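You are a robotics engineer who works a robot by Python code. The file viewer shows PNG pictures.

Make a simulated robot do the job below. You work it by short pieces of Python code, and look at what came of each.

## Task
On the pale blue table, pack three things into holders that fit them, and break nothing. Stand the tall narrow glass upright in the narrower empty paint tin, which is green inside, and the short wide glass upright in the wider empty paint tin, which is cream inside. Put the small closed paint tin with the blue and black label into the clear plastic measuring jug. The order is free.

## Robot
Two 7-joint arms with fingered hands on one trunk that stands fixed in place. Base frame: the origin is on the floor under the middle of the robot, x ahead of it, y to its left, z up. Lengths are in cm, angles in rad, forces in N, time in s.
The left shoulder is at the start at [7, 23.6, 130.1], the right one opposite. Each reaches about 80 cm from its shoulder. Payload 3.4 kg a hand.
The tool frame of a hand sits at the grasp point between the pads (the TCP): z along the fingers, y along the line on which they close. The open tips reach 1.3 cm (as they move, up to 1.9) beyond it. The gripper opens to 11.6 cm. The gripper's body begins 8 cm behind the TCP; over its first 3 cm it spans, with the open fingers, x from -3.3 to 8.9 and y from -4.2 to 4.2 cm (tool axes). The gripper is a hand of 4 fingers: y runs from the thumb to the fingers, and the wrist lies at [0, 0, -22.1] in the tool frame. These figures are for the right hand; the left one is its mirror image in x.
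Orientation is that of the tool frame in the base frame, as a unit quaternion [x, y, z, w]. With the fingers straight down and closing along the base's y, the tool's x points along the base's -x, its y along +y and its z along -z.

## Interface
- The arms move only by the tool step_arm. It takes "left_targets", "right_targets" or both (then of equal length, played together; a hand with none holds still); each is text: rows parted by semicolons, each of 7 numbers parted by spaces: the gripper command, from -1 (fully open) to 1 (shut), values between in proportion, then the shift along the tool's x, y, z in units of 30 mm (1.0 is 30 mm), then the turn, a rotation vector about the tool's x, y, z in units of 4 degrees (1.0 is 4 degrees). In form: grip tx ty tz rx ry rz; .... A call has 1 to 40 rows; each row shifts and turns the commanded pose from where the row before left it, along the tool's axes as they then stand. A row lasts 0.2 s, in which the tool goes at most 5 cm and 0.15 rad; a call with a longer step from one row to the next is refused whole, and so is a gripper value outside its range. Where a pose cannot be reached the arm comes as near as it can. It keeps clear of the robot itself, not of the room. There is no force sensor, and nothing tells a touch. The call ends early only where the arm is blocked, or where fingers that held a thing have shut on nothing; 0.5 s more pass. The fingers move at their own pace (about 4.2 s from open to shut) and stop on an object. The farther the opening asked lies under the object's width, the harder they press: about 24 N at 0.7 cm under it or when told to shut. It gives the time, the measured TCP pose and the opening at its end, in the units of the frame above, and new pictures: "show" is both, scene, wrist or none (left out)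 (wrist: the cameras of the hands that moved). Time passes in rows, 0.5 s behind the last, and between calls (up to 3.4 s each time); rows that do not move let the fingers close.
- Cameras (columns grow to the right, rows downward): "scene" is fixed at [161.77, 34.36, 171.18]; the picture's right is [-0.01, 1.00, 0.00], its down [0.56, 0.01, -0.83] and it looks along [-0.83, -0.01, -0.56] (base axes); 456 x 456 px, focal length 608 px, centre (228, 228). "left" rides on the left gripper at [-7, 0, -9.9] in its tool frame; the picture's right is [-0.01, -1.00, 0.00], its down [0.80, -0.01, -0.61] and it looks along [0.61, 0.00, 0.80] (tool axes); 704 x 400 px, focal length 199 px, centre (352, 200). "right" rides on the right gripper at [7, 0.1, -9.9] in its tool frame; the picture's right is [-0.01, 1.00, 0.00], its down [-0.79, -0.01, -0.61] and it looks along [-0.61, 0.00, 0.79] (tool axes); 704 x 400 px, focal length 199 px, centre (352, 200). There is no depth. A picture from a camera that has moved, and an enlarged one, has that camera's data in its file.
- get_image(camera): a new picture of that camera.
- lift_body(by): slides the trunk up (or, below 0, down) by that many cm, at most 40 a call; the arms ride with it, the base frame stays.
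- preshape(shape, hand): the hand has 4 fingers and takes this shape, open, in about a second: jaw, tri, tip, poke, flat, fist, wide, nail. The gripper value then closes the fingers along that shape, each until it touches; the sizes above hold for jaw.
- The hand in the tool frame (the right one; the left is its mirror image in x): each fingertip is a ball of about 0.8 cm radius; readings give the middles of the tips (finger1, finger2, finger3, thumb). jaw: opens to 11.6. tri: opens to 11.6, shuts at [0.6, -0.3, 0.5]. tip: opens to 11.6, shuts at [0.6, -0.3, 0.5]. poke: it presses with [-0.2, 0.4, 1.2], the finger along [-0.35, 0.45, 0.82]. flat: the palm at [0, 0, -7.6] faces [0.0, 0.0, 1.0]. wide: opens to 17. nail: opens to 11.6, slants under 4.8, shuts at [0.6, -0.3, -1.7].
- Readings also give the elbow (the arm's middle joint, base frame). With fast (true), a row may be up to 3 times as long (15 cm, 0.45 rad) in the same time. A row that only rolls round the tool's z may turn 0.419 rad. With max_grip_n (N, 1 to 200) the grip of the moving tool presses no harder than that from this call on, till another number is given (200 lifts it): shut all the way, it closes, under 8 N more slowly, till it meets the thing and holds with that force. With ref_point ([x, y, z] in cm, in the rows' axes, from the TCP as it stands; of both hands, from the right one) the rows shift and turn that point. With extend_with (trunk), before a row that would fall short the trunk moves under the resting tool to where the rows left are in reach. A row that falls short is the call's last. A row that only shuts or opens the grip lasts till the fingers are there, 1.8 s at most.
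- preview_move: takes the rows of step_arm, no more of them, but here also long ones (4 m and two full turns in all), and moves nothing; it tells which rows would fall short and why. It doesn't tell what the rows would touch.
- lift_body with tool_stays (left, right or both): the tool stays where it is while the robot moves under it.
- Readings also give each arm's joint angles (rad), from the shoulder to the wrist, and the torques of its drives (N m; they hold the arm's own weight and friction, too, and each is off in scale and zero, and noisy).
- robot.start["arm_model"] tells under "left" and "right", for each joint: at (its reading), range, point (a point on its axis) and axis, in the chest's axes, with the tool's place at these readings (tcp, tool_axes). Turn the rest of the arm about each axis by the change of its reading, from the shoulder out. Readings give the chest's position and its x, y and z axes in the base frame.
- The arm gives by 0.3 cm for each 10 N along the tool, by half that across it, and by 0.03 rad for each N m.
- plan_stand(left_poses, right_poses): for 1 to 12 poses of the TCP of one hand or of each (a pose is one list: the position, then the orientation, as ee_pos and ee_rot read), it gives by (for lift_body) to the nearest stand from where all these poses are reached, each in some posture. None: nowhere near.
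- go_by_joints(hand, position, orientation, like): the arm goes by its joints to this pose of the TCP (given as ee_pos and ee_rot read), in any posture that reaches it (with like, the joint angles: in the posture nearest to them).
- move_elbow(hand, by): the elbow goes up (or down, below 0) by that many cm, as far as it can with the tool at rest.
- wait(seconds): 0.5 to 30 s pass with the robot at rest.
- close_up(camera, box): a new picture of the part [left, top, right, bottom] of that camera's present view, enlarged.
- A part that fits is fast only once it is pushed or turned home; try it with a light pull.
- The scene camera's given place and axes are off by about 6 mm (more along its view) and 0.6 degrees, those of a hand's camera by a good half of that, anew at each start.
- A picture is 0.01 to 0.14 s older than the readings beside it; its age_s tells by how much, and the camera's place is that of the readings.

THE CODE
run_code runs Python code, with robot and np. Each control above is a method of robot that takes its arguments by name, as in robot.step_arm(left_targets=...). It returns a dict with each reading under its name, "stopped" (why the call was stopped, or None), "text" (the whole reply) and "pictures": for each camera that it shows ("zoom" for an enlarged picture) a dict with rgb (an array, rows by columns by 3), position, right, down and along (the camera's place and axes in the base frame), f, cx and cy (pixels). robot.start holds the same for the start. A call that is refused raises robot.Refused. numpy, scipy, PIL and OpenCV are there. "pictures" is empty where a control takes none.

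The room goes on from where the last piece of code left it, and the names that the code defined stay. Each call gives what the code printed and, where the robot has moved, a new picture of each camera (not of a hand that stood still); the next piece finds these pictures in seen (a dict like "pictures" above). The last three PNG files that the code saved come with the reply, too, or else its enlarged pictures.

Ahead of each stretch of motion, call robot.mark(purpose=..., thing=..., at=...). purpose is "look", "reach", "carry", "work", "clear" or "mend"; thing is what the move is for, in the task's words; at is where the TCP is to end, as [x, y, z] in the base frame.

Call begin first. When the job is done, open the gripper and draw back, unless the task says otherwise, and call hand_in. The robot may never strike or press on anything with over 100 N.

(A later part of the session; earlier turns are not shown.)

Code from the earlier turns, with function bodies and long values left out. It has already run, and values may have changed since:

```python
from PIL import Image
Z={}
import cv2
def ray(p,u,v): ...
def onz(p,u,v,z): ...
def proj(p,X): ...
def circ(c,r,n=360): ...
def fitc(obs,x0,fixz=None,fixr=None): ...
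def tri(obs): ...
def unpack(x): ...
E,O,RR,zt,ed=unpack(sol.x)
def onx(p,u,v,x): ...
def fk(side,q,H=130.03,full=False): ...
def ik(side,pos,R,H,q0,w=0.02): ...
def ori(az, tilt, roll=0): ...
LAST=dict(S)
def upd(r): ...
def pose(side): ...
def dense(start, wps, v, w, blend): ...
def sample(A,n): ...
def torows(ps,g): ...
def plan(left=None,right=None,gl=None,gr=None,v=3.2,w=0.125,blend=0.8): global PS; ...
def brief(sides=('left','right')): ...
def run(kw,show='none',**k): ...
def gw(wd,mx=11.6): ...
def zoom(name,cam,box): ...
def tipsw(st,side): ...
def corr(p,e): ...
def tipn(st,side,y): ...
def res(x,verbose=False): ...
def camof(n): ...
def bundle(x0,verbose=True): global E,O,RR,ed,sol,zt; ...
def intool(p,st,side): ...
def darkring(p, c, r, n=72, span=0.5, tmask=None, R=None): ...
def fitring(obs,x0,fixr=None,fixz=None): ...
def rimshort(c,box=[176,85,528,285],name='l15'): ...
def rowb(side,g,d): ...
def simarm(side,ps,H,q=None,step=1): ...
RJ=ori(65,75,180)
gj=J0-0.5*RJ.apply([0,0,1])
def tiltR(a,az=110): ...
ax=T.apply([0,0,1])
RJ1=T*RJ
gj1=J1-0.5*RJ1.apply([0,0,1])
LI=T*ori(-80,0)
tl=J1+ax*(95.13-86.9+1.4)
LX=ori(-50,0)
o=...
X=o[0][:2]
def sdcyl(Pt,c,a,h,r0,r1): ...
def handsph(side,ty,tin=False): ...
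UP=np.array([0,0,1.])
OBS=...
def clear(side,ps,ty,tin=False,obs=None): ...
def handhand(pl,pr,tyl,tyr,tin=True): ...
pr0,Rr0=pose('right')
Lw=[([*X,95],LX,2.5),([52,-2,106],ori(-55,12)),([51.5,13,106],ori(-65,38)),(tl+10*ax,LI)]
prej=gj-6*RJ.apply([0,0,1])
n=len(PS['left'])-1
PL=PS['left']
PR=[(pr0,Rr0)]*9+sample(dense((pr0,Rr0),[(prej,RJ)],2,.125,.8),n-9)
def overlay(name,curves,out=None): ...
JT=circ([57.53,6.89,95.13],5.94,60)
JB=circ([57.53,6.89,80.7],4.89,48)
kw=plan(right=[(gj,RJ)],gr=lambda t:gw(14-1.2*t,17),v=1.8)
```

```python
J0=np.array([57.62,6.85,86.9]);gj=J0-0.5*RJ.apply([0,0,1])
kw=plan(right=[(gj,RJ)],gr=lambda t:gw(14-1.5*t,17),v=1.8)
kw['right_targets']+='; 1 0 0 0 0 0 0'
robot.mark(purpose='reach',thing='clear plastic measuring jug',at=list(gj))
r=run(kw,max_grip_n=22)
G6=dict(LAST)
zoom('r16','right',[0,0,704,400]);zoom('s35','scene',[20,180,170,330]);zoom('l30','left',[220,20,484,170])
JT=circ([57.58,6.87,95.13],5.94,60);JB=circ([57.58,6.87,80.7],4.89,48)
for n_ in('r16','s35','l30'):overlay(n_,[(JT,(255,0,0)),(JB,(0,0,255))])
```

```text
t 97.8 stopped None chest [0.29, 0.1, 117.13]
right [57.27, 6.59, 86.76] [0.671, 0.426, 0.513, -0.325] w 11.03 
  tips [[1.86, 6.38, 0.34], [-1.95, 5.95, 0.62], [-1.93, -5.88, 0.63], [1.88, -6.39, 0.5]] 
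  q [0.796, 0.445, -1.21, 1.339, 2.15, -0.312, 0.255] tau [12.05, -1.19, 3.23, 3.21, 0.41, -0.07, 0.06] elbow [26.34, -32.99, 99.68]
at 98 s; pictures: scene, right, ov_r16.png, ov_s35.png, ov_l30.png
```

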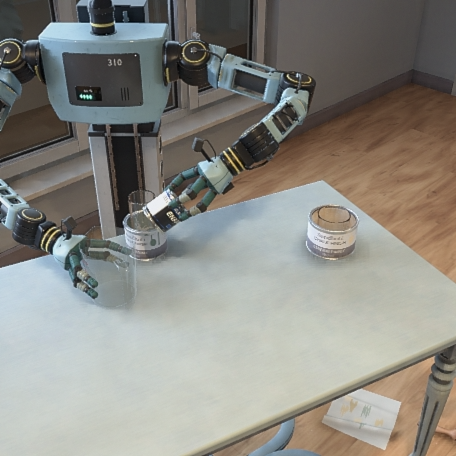

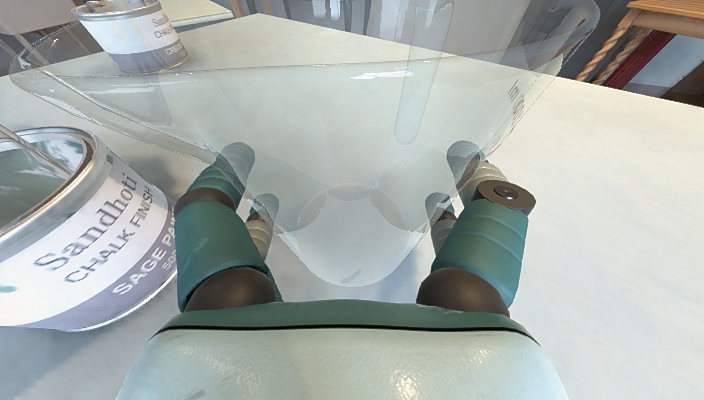

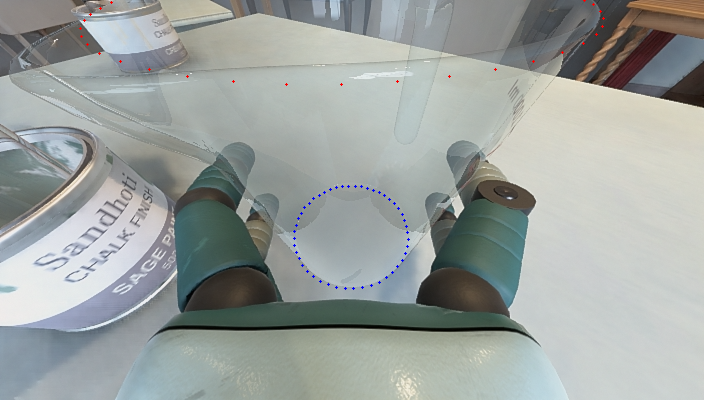

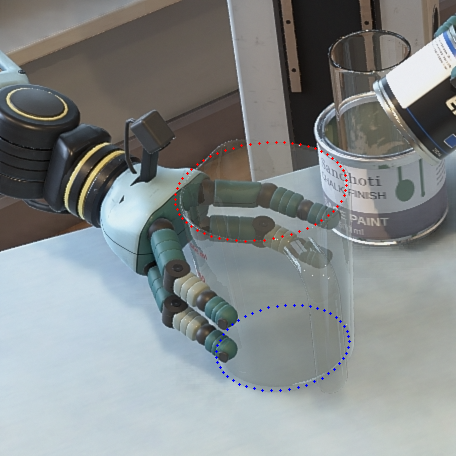

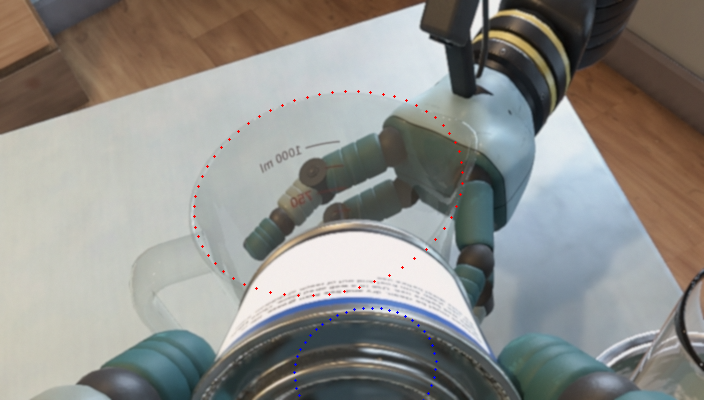

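```python
pg,Rg=pose('right')
jc=Rg.inv().apply(np.array([57.58,6.87,80.6])-pg);ja=Rg.inv().apply(np.array([0.012,0.028,1.]));ja/=np.linalg.norm(ja)
def jugat(p_,R_): return (R_.apply(jc)+p_,R_.apply(ja),14.55,4.9,5.95)
kw=plan(right=[(gj+[-.1,-.2,1.3],tiltR(3)*RJ,0.8),(gj1,RJ1)],w=0.1)
d=[clear('left',[pose('left')],3.7,True,{'jug':jugat(*x)})['jug'][0] for x in PS['right']];print(d)
print(clear('right',PS['right'],6.4,obs={k:OBS[k] for k in('glass','green')}),handhand([pose('left')]*40,PS['right'],3.7,6.4))
pv=robot.preview_move(**kw)['text'];print(pv)
if pv.startswith('every') and min(d)>1.5:
    robot.mark(purpose='work',thing='clear plastic measuring jug',at=list(gj1))
    r=run(kw)
    zoom('r17','right',[0,0,704,400]);zoom('s36','scene',[40,150,220,330]);zoom('l31','left',[220,0,484,150])
    def ring3(c,a,r,n=60):
        u=np.cross(a,[1,0,0.]);u/=np.linalg.norm(u);v=np.cross(a,u);t=np.linspace(0,2*np.pi,n,endpoint=False)
        return c+r*(np.outer(np.cos(t),u)+np.outer(np.sin(t),v))
    def curves():
        c,a,*_=jugat(*pose('right'));pl,Rl=pose('left');zl=Rl.apply([0,0,1])
        return [(ring3(c+a*14.53,a,5.94),(255,0,0)),(ring3(c+a*.1,a,4.89),(0,0,255)),(ring3(pl+6.35*zl,zl,3.69,40),(0,255,0))]
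    for n_ in('r17','s36','l31'):overlay(n_,curves())
```

```text
[5.4, 5.4, 5.3, 5.0, 4.7, 4.3, 4.0, 3.7, 3.5, 3.4, 3.6, 3.9, 4.3, 4.5, 4.5, 4.5]
{'glass': (6.7, 15), 'green': (5.4, 15), 'table': 3.3} (4.1, 15)
every row is in reach
right fingertips at the last pose, as now bent (base frame): [[61.7, 7.1, 95.6], [62.0, 3.7, 93.9], [52.7, 5.0, 86.8], [51.7, 8.5, 87.9]]
t 101.9 stopped None chest [0.34, 0.13, 117.11]
right [56.78, 5.77, 91.45] [0.647, 0.661, 0.368, 0.089] w 10.78 
  tips [[1.92, 6.13, 0.45], [-1.97, 5.79, 0.63], [-1.89, -5.68, 0.59], [1.81, -6.19, 0.48]] 
  q [0.951, 0.305, -1.166, 1.672, 0.524, -1.152, 1.208] tau [12.35, -2.18, 4.34, 3.92, -0.24, 0.39, 0.17] elbow [29.68, -29.19, 102.17]
at 102 s; pictures: scene, right, ov_r17.png, ov_s36.png, ov_l31.png
```

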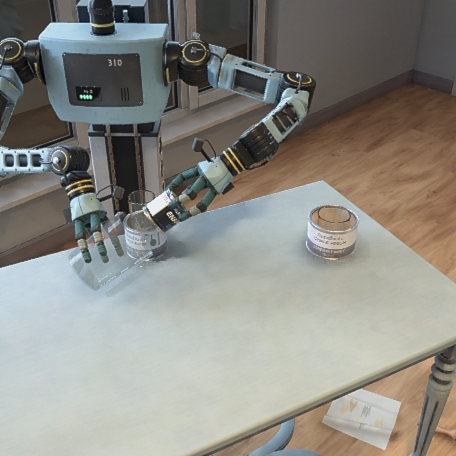

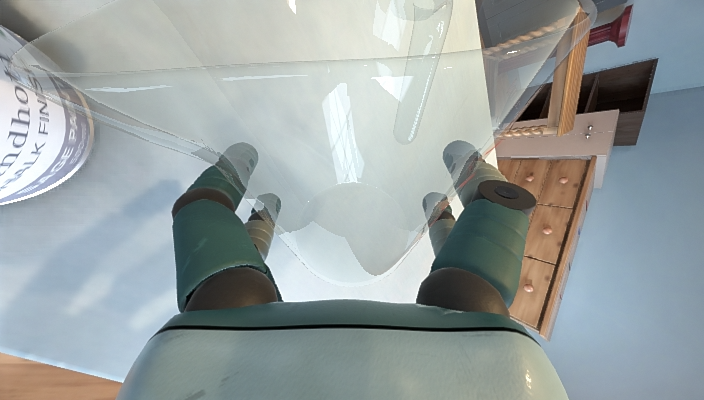

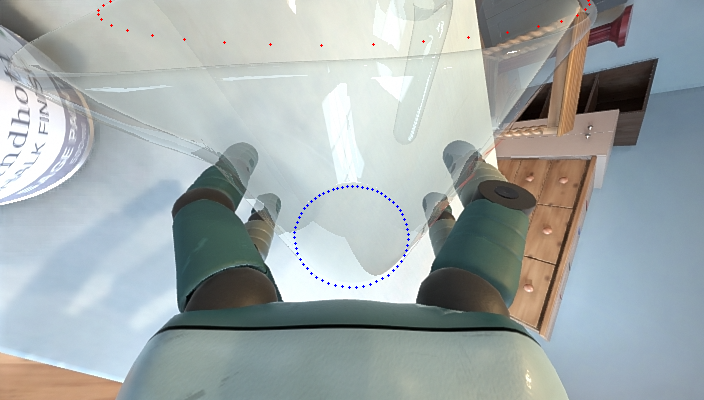

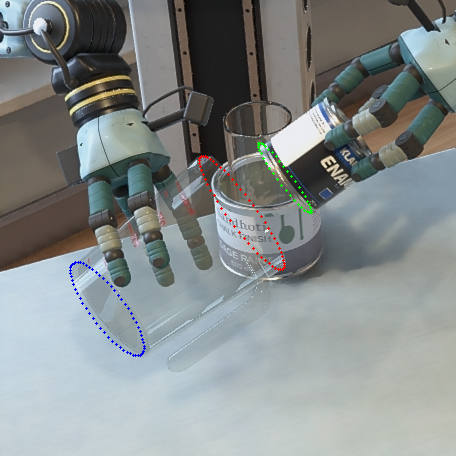

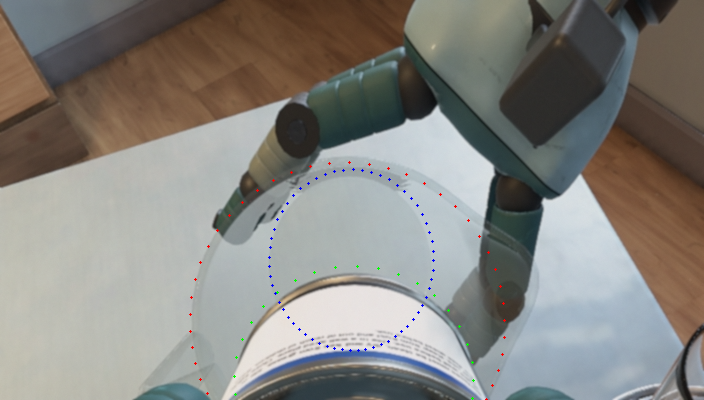

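```python
c,a,*_=jugat(*pose('right'));dn=-(UP-a*(UP@a));dn/=np.linalg.norm(dn)
mouth=c+a*14.53;tin_t=mouth+1.4*a+1.0*dn
print(a,np.degrees(np.arccos(a[2])),mouth,tin_t)
kw=plan(left=[(tin_t+5.5*a-0.5*dn,LI,1.6),(tin_t,LI,1.3)])
print(handhand(PS['left'],[pose('right')]*40,4.8,6.2),clear('left',PS['left'],4.8,True,{k:OBS[k] for k in('glass','green')}))
pv=robot.preview_move(**kw)['text'];print(pv)
if pv.startswith('every'):
    robot.mark(purpose='carry',thing='small closed paint tin',at=list(tin_t))
    r=run(kw)
    zoom('r18','right',[0,0,704,400]);zoom('s37','scene',[55,180,185,310]);zoom('l32','left',[176,50,528,250])
    for n_ in('r18','s37','l32'):overlay(n_,curves())
```

```text
[-0.281  0.81   0.515] 58.983342661285235 [54.86  12.872 95.514] [54.298 14.493 95.379]
(1.5, 11) {'glass': (4.4, 11), 'green': (5.1, 11), 'table': 8.2}
every row is in reach
left fingertips at the last pose, as now bent (base frame): [[57.8, 14.1, 97.1], [57.9, 16.2, 94.0], [50.6, 14.4, 92.8], [50.9, 12.3, 96.0]]
t 104.7 stopped None chest [0.37, -0.0, 117.02]
left [54.27, 14.57, 95.17] [0.565, 0.671, -0.241, 0.416] w 5.7 
  tips [[-1.89, 3.63, 0.31], [1.87, 3.76, 0.4], [1.94, -3.8, 0.42], [-1.93, -3.6, 0.47]] 
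  q [0.904, 1.042, -1.023, 1.698, 2.018, -0.834, 0.424] tau [10.45, 3.53, 8.31, 2.4, 0.87, 0.76, 0.07] elbow [20.64, 46.04, 108.5]
at 105 s; pictures: scene, left, ov_r18.png, ov_s37.png, ov_l32.png
```

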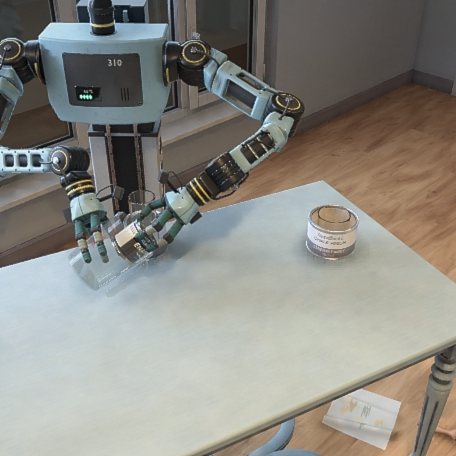

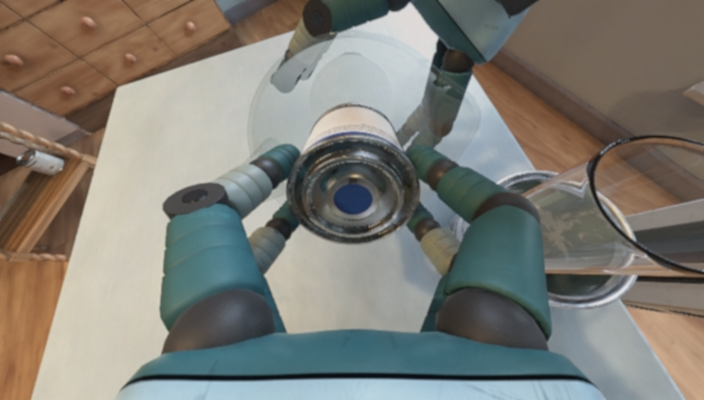

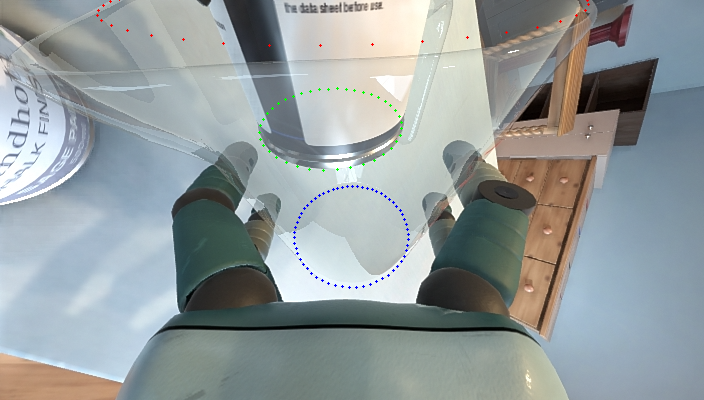

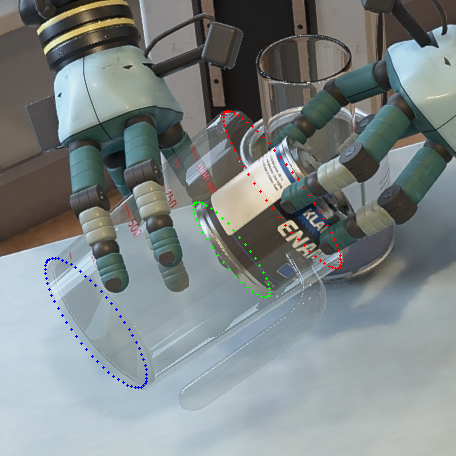

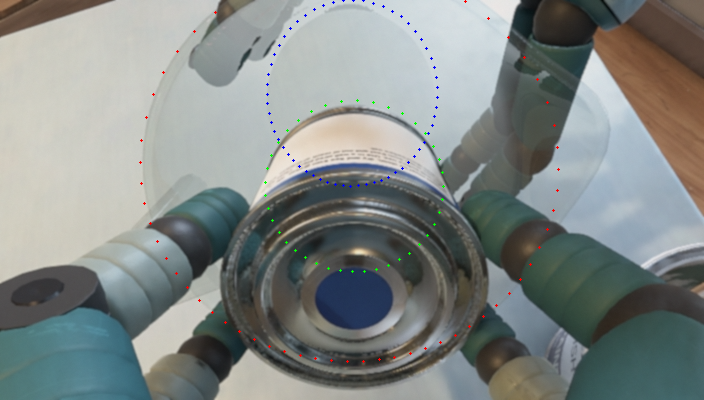

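```python
robot.mark(purpose='clear',thing='small closed paint tin',at=list(tin_t))
r=run({'left_targets':'%.4f 0 0 0 0 0 0'%gw(8.0)})
zoom('r19','right',[0,0,704,400]);zoom('s38','scene',[55,180,185,310]);zoom('l33','left',[176,20,528,220])
```

```text
t 106.0 stopped None chest [0.37, -0.0, 117.02]
left [54.17, 14.65, 95.27] [0.565, 0.67, -0.241, 0.417] w 7.98 
  tips [[-1.94, 4.79, 0.41], [1.88, 4.88, 0.48], [1.94, -4.93, 0.44], [-1.88, -4.74, 0.41]] 
  q [0.902, 1.044, -1.021, 1.698, 2.021, -0.834, 0.422] tau [8.95, 3.59, 6.8, 1.71, 0.47, 0.39, 0.07] elbow [20.64, 46.04, 108.5]
at 106 s; pictures: scene, left, r19.png, s38.png, l33.png
```

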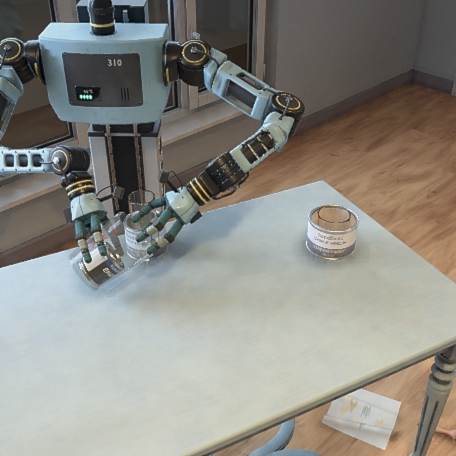

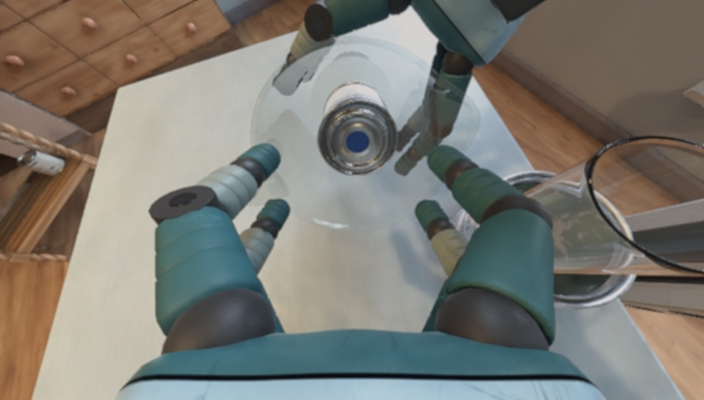

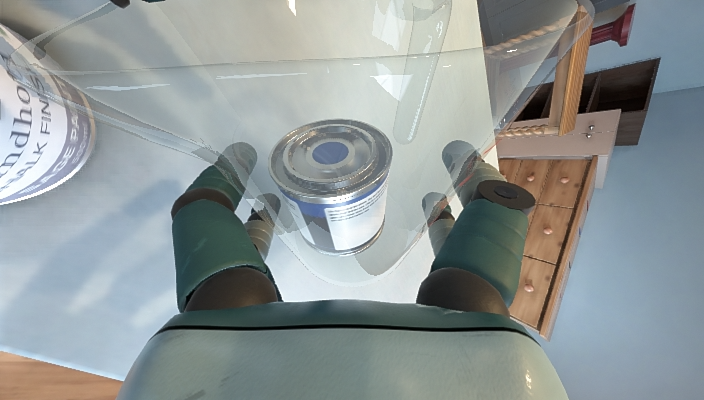

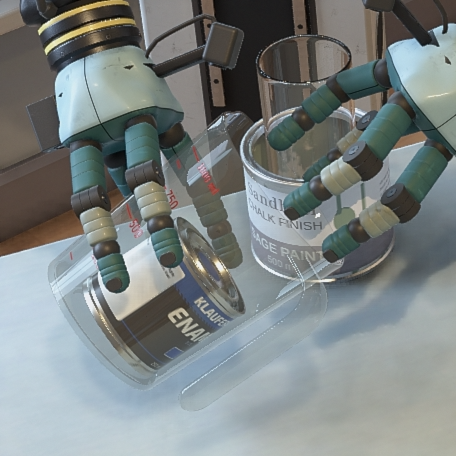

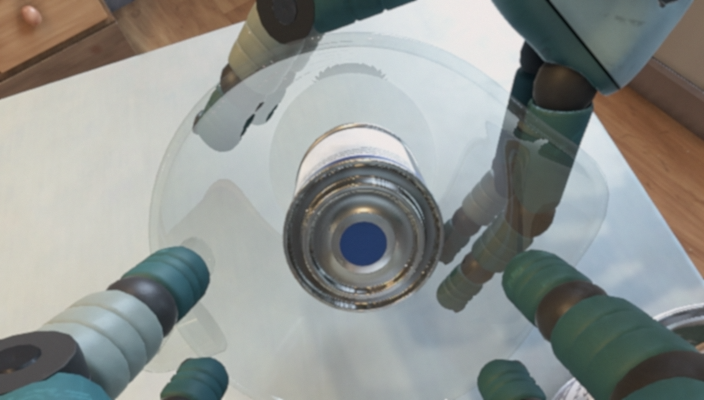

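```python
RJ2=ori(65,76.2,180);gj2=np.array([57.3,6.5,86.75])
PR=sample(dense(pose('right'),[(gj2+[-.1,-.2,1.4],tiltR(2)*RJ2),(gj2,RJ2,0.5)],3,.1,.8),17)
PR=[PR[0]]*4+PR;n=len(PR)-1
pl0,Rl0=pose('left')
PL=sample(dense((pl0,Rl0),[(pl0+8*a,LI),([50,33,112],ori(-50,35))],2.6,.1,.8),14);PL+= [PL[-1]]*(n-14)
kw={'left_targets':torows(PL,lambda t:gw(8+3.6*np.clip((t-.15)/.35,0,1))),'right_targets':torows(PR,1)}
print([clear('left',[l],4.9 if i<4 else 6.6,False,{'jug':jugat(*r_)})['jug'][0] for i,(l,r_) in enumerate(zip(PL,PR))])
print(clear('left',PL,6.6,False,{k:OBS[k] for k in('glass','green')}),handhand(PL,PR,4.9,6.2,False))
pv=robot.preview_move(**kw)['text'];print(pv)
if pv.startswith('every'):
    robot.mark(purpose='carry',thing='clear plastic measuring jug',at=list(gj2))
    r=run(kw)
    zoom('s39','scene',[20,180,170,330]);overlay('s39',[(JT,(255,0,0)),(JB,(0,0,255))])
```

```text
[-0.1, 0.0, 0.9, 2.9, 5.3, 7.6, 9.8, 11.9, 14.1, 16.2, 18.1, 20.0, 21.6, 22.3, 22.4, 22.6, 22.8, 23.1, 23.5, 23.7, 23.8, 23.9]
{'glass': (3.2, 3), 'green': (3.4, 0), 'table': 10.9} (3.9, 0)
every row is in reach
left fingertips at the last pose, as now bent (base frame): [[54.8, 34.6, 112.6], [52.9, 37.0, 110.4], [45.4, 30.7, 110.4], [47.5, 28.5, 112.7]]
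right fingertips at the last pose, as now bent (base frame): [[63.3, 4.7, 88.5], [62.6, 4.2, 84.8], [52.2, 9.1, 84.7], [52.2, 10.0, 88.5]]
t 110.5 stopped None chest [0.37, 0.16, 117.04]
left [49.97, 32.8, 111.84] [0.403, 0.864, -0.128, 0.275] w 11.45 
  tips [[-1.86, 6.65, 0.41], [1.91, 6.62, 0.43], [1.85, -6.58, 0.54], [-1.87, -6.6, 0.39]] 
  q [1.299, 1.363, -0.855, 1.754, 1.876, -1.47, 1.122] tau [6.91, 2.01, 6.46, -0.12, 0.28, 0.45, 0.05] elbow [15.06, 49.92, 116.82]
right [57.31, 6.49, 86.8] [0.664, 0.422, 0.521, -0.331] w 10.82 
  tips [[1.92, 6.13, 0.45], [-1.89, 5.72, 0.58], [-1.9, -5.77, 0.64], [1.84, -6.22, 0.49]] 
  q [0.559, 0.312, -0.82, 1.326, 1.737, -0.525, 0.367] tau [11.24, -2.7, 1.97, 6.76, 0.97, -0.13, 0.18] elbow [22.99, -29.99, 95.59]
at 111 s; pictures: scene, right, left, s39.png, ov_s39.png
```

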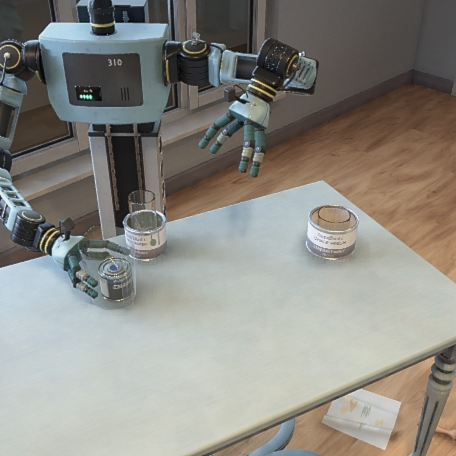

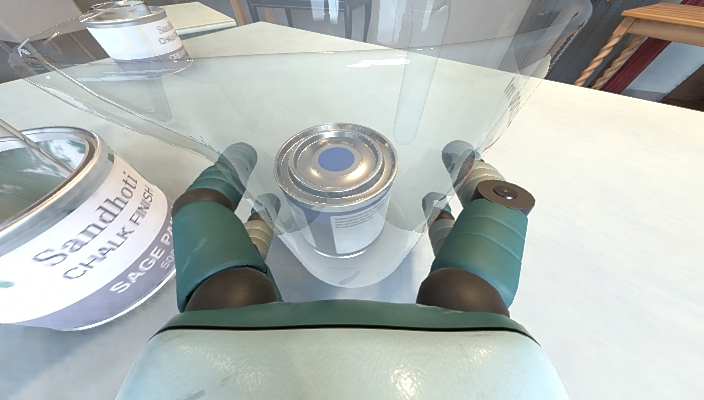

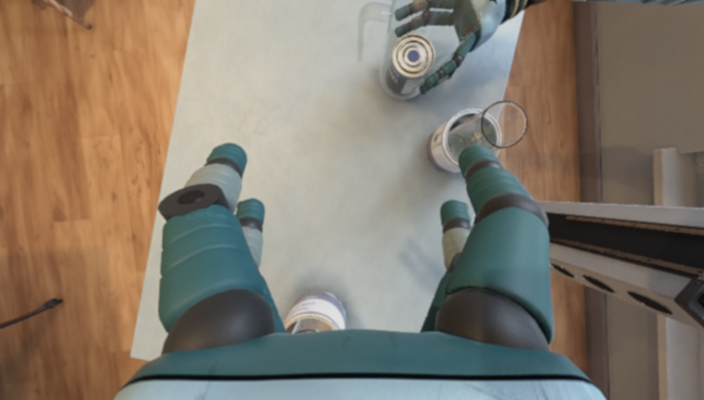

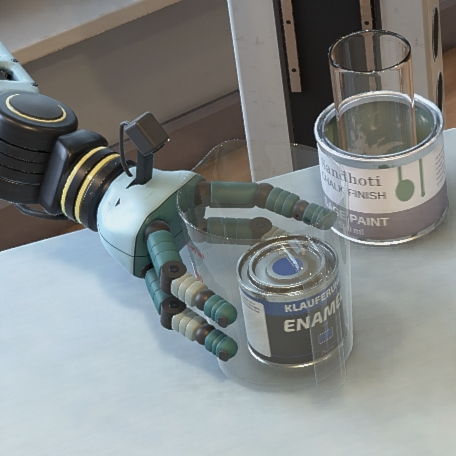

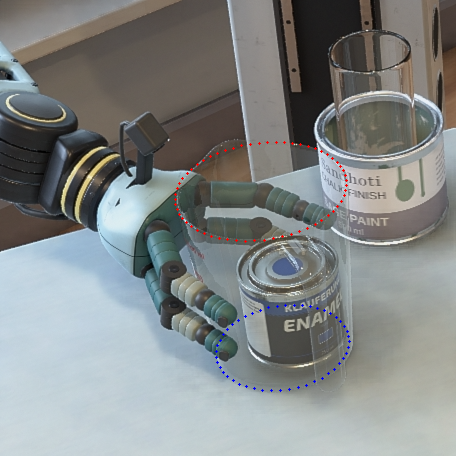

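```python
p0,R0=pose('right');end=np.array([48,-14,101.])
head=rowb('right',1,[0,0,-0.15])+'; %.4f 0 0 0 0 0 0'%gw(14,17)
LAST['right_ee_pos']=list(p0+[0,0,-0.15]);kw=plan(right=[(p0-8*R0.apply([0,0,1])-[0,0,.8],R0,2.2),(end,ori(60,65,180))],gr=lambda t:gw(14+3*np.clip((t-.35)/.4,0,1),17));LAST['right_ee_pos']=list(p0)
kw['right_targets']=head+'; '+kw['right_targets']
print(clear('right',PS['right'],7.8))
pv=robot.preview_move(**kw)['text'];print(pv)
if pv.startswith('every'):
    robot.mark(purpose='clear',thing='clear plastic measuring jug',at=list(end))
    r=run(kw)
    zoom('s40','scene',[60,185,190,315]);zoom('s41','scene',[295,190,371,266]);zoom('r20','right',[200,30,464,180])
```

```text
{'jug': (0.4, 0), 'spout': (1.7, 0), 'handle': (5.0, 0), 'glass': (6.1, 3), 'green': (4.3, 3), 'table': 3.1}
every row is in reach
right fingertips at the last pose, as now bent (base frame): [[53.9, -16.0, 102.4], [52.8, -17.1, 98.9], [42.9, -11.4, 98.9], [43.3, -9.9, 102.4]]
t 114.9 stopped None chest [0.18, -0.03, 117.08]
right [48.0, -14.12, 100.9] [0.73, 0.423, 0.465, -0.27] w 16.98 
  tips [[1.93, 9.53, -1.43], [-1.91, 9.53, -1.43], [-1.9, -9.51, -1.36], [1.92, -9.41, -1.36]] 
  q [0.394, 1.265, -0.522, 2.155, 1.841, -0.597, 0.939] tau [6.74, 5.49, 4.12, 2.0, 0.52, 0.25, 0.14] elbow [13.18, -49.19, 109.04]
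at 115 s; pictures: scene, right, s40.png, s41.png, r20.png
```

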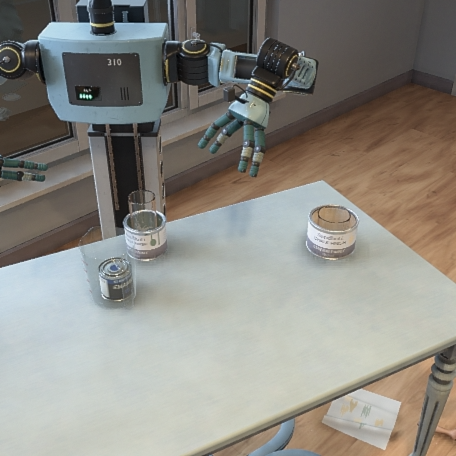

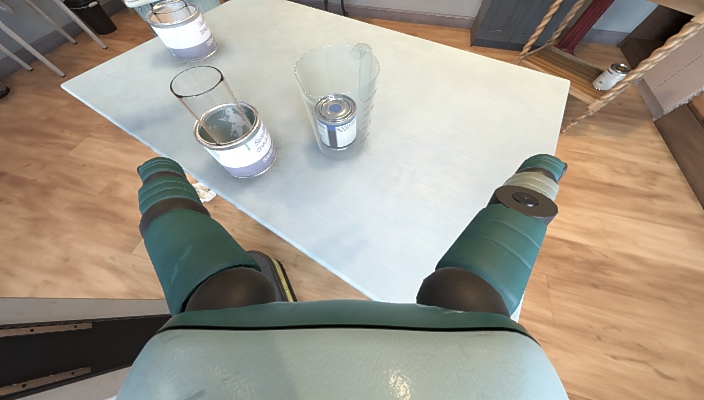

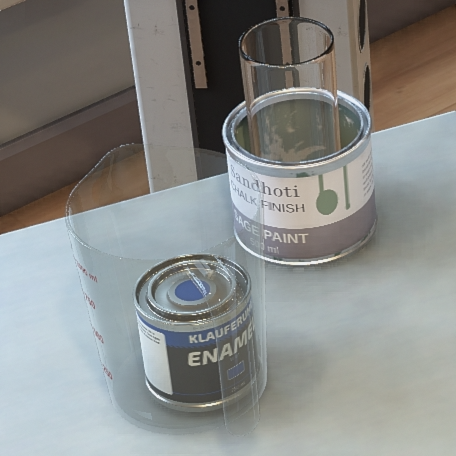

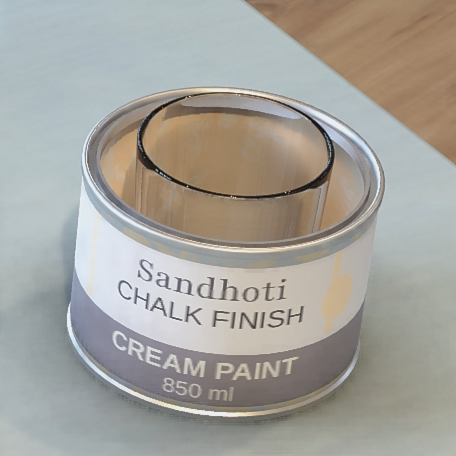

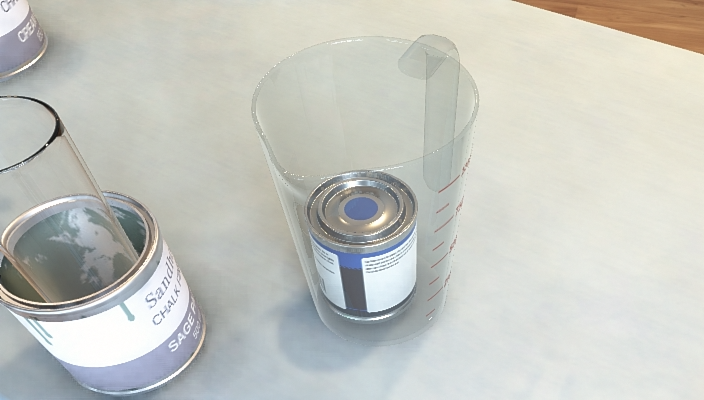

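Request:
hand_in()

```text
Handed in.
```

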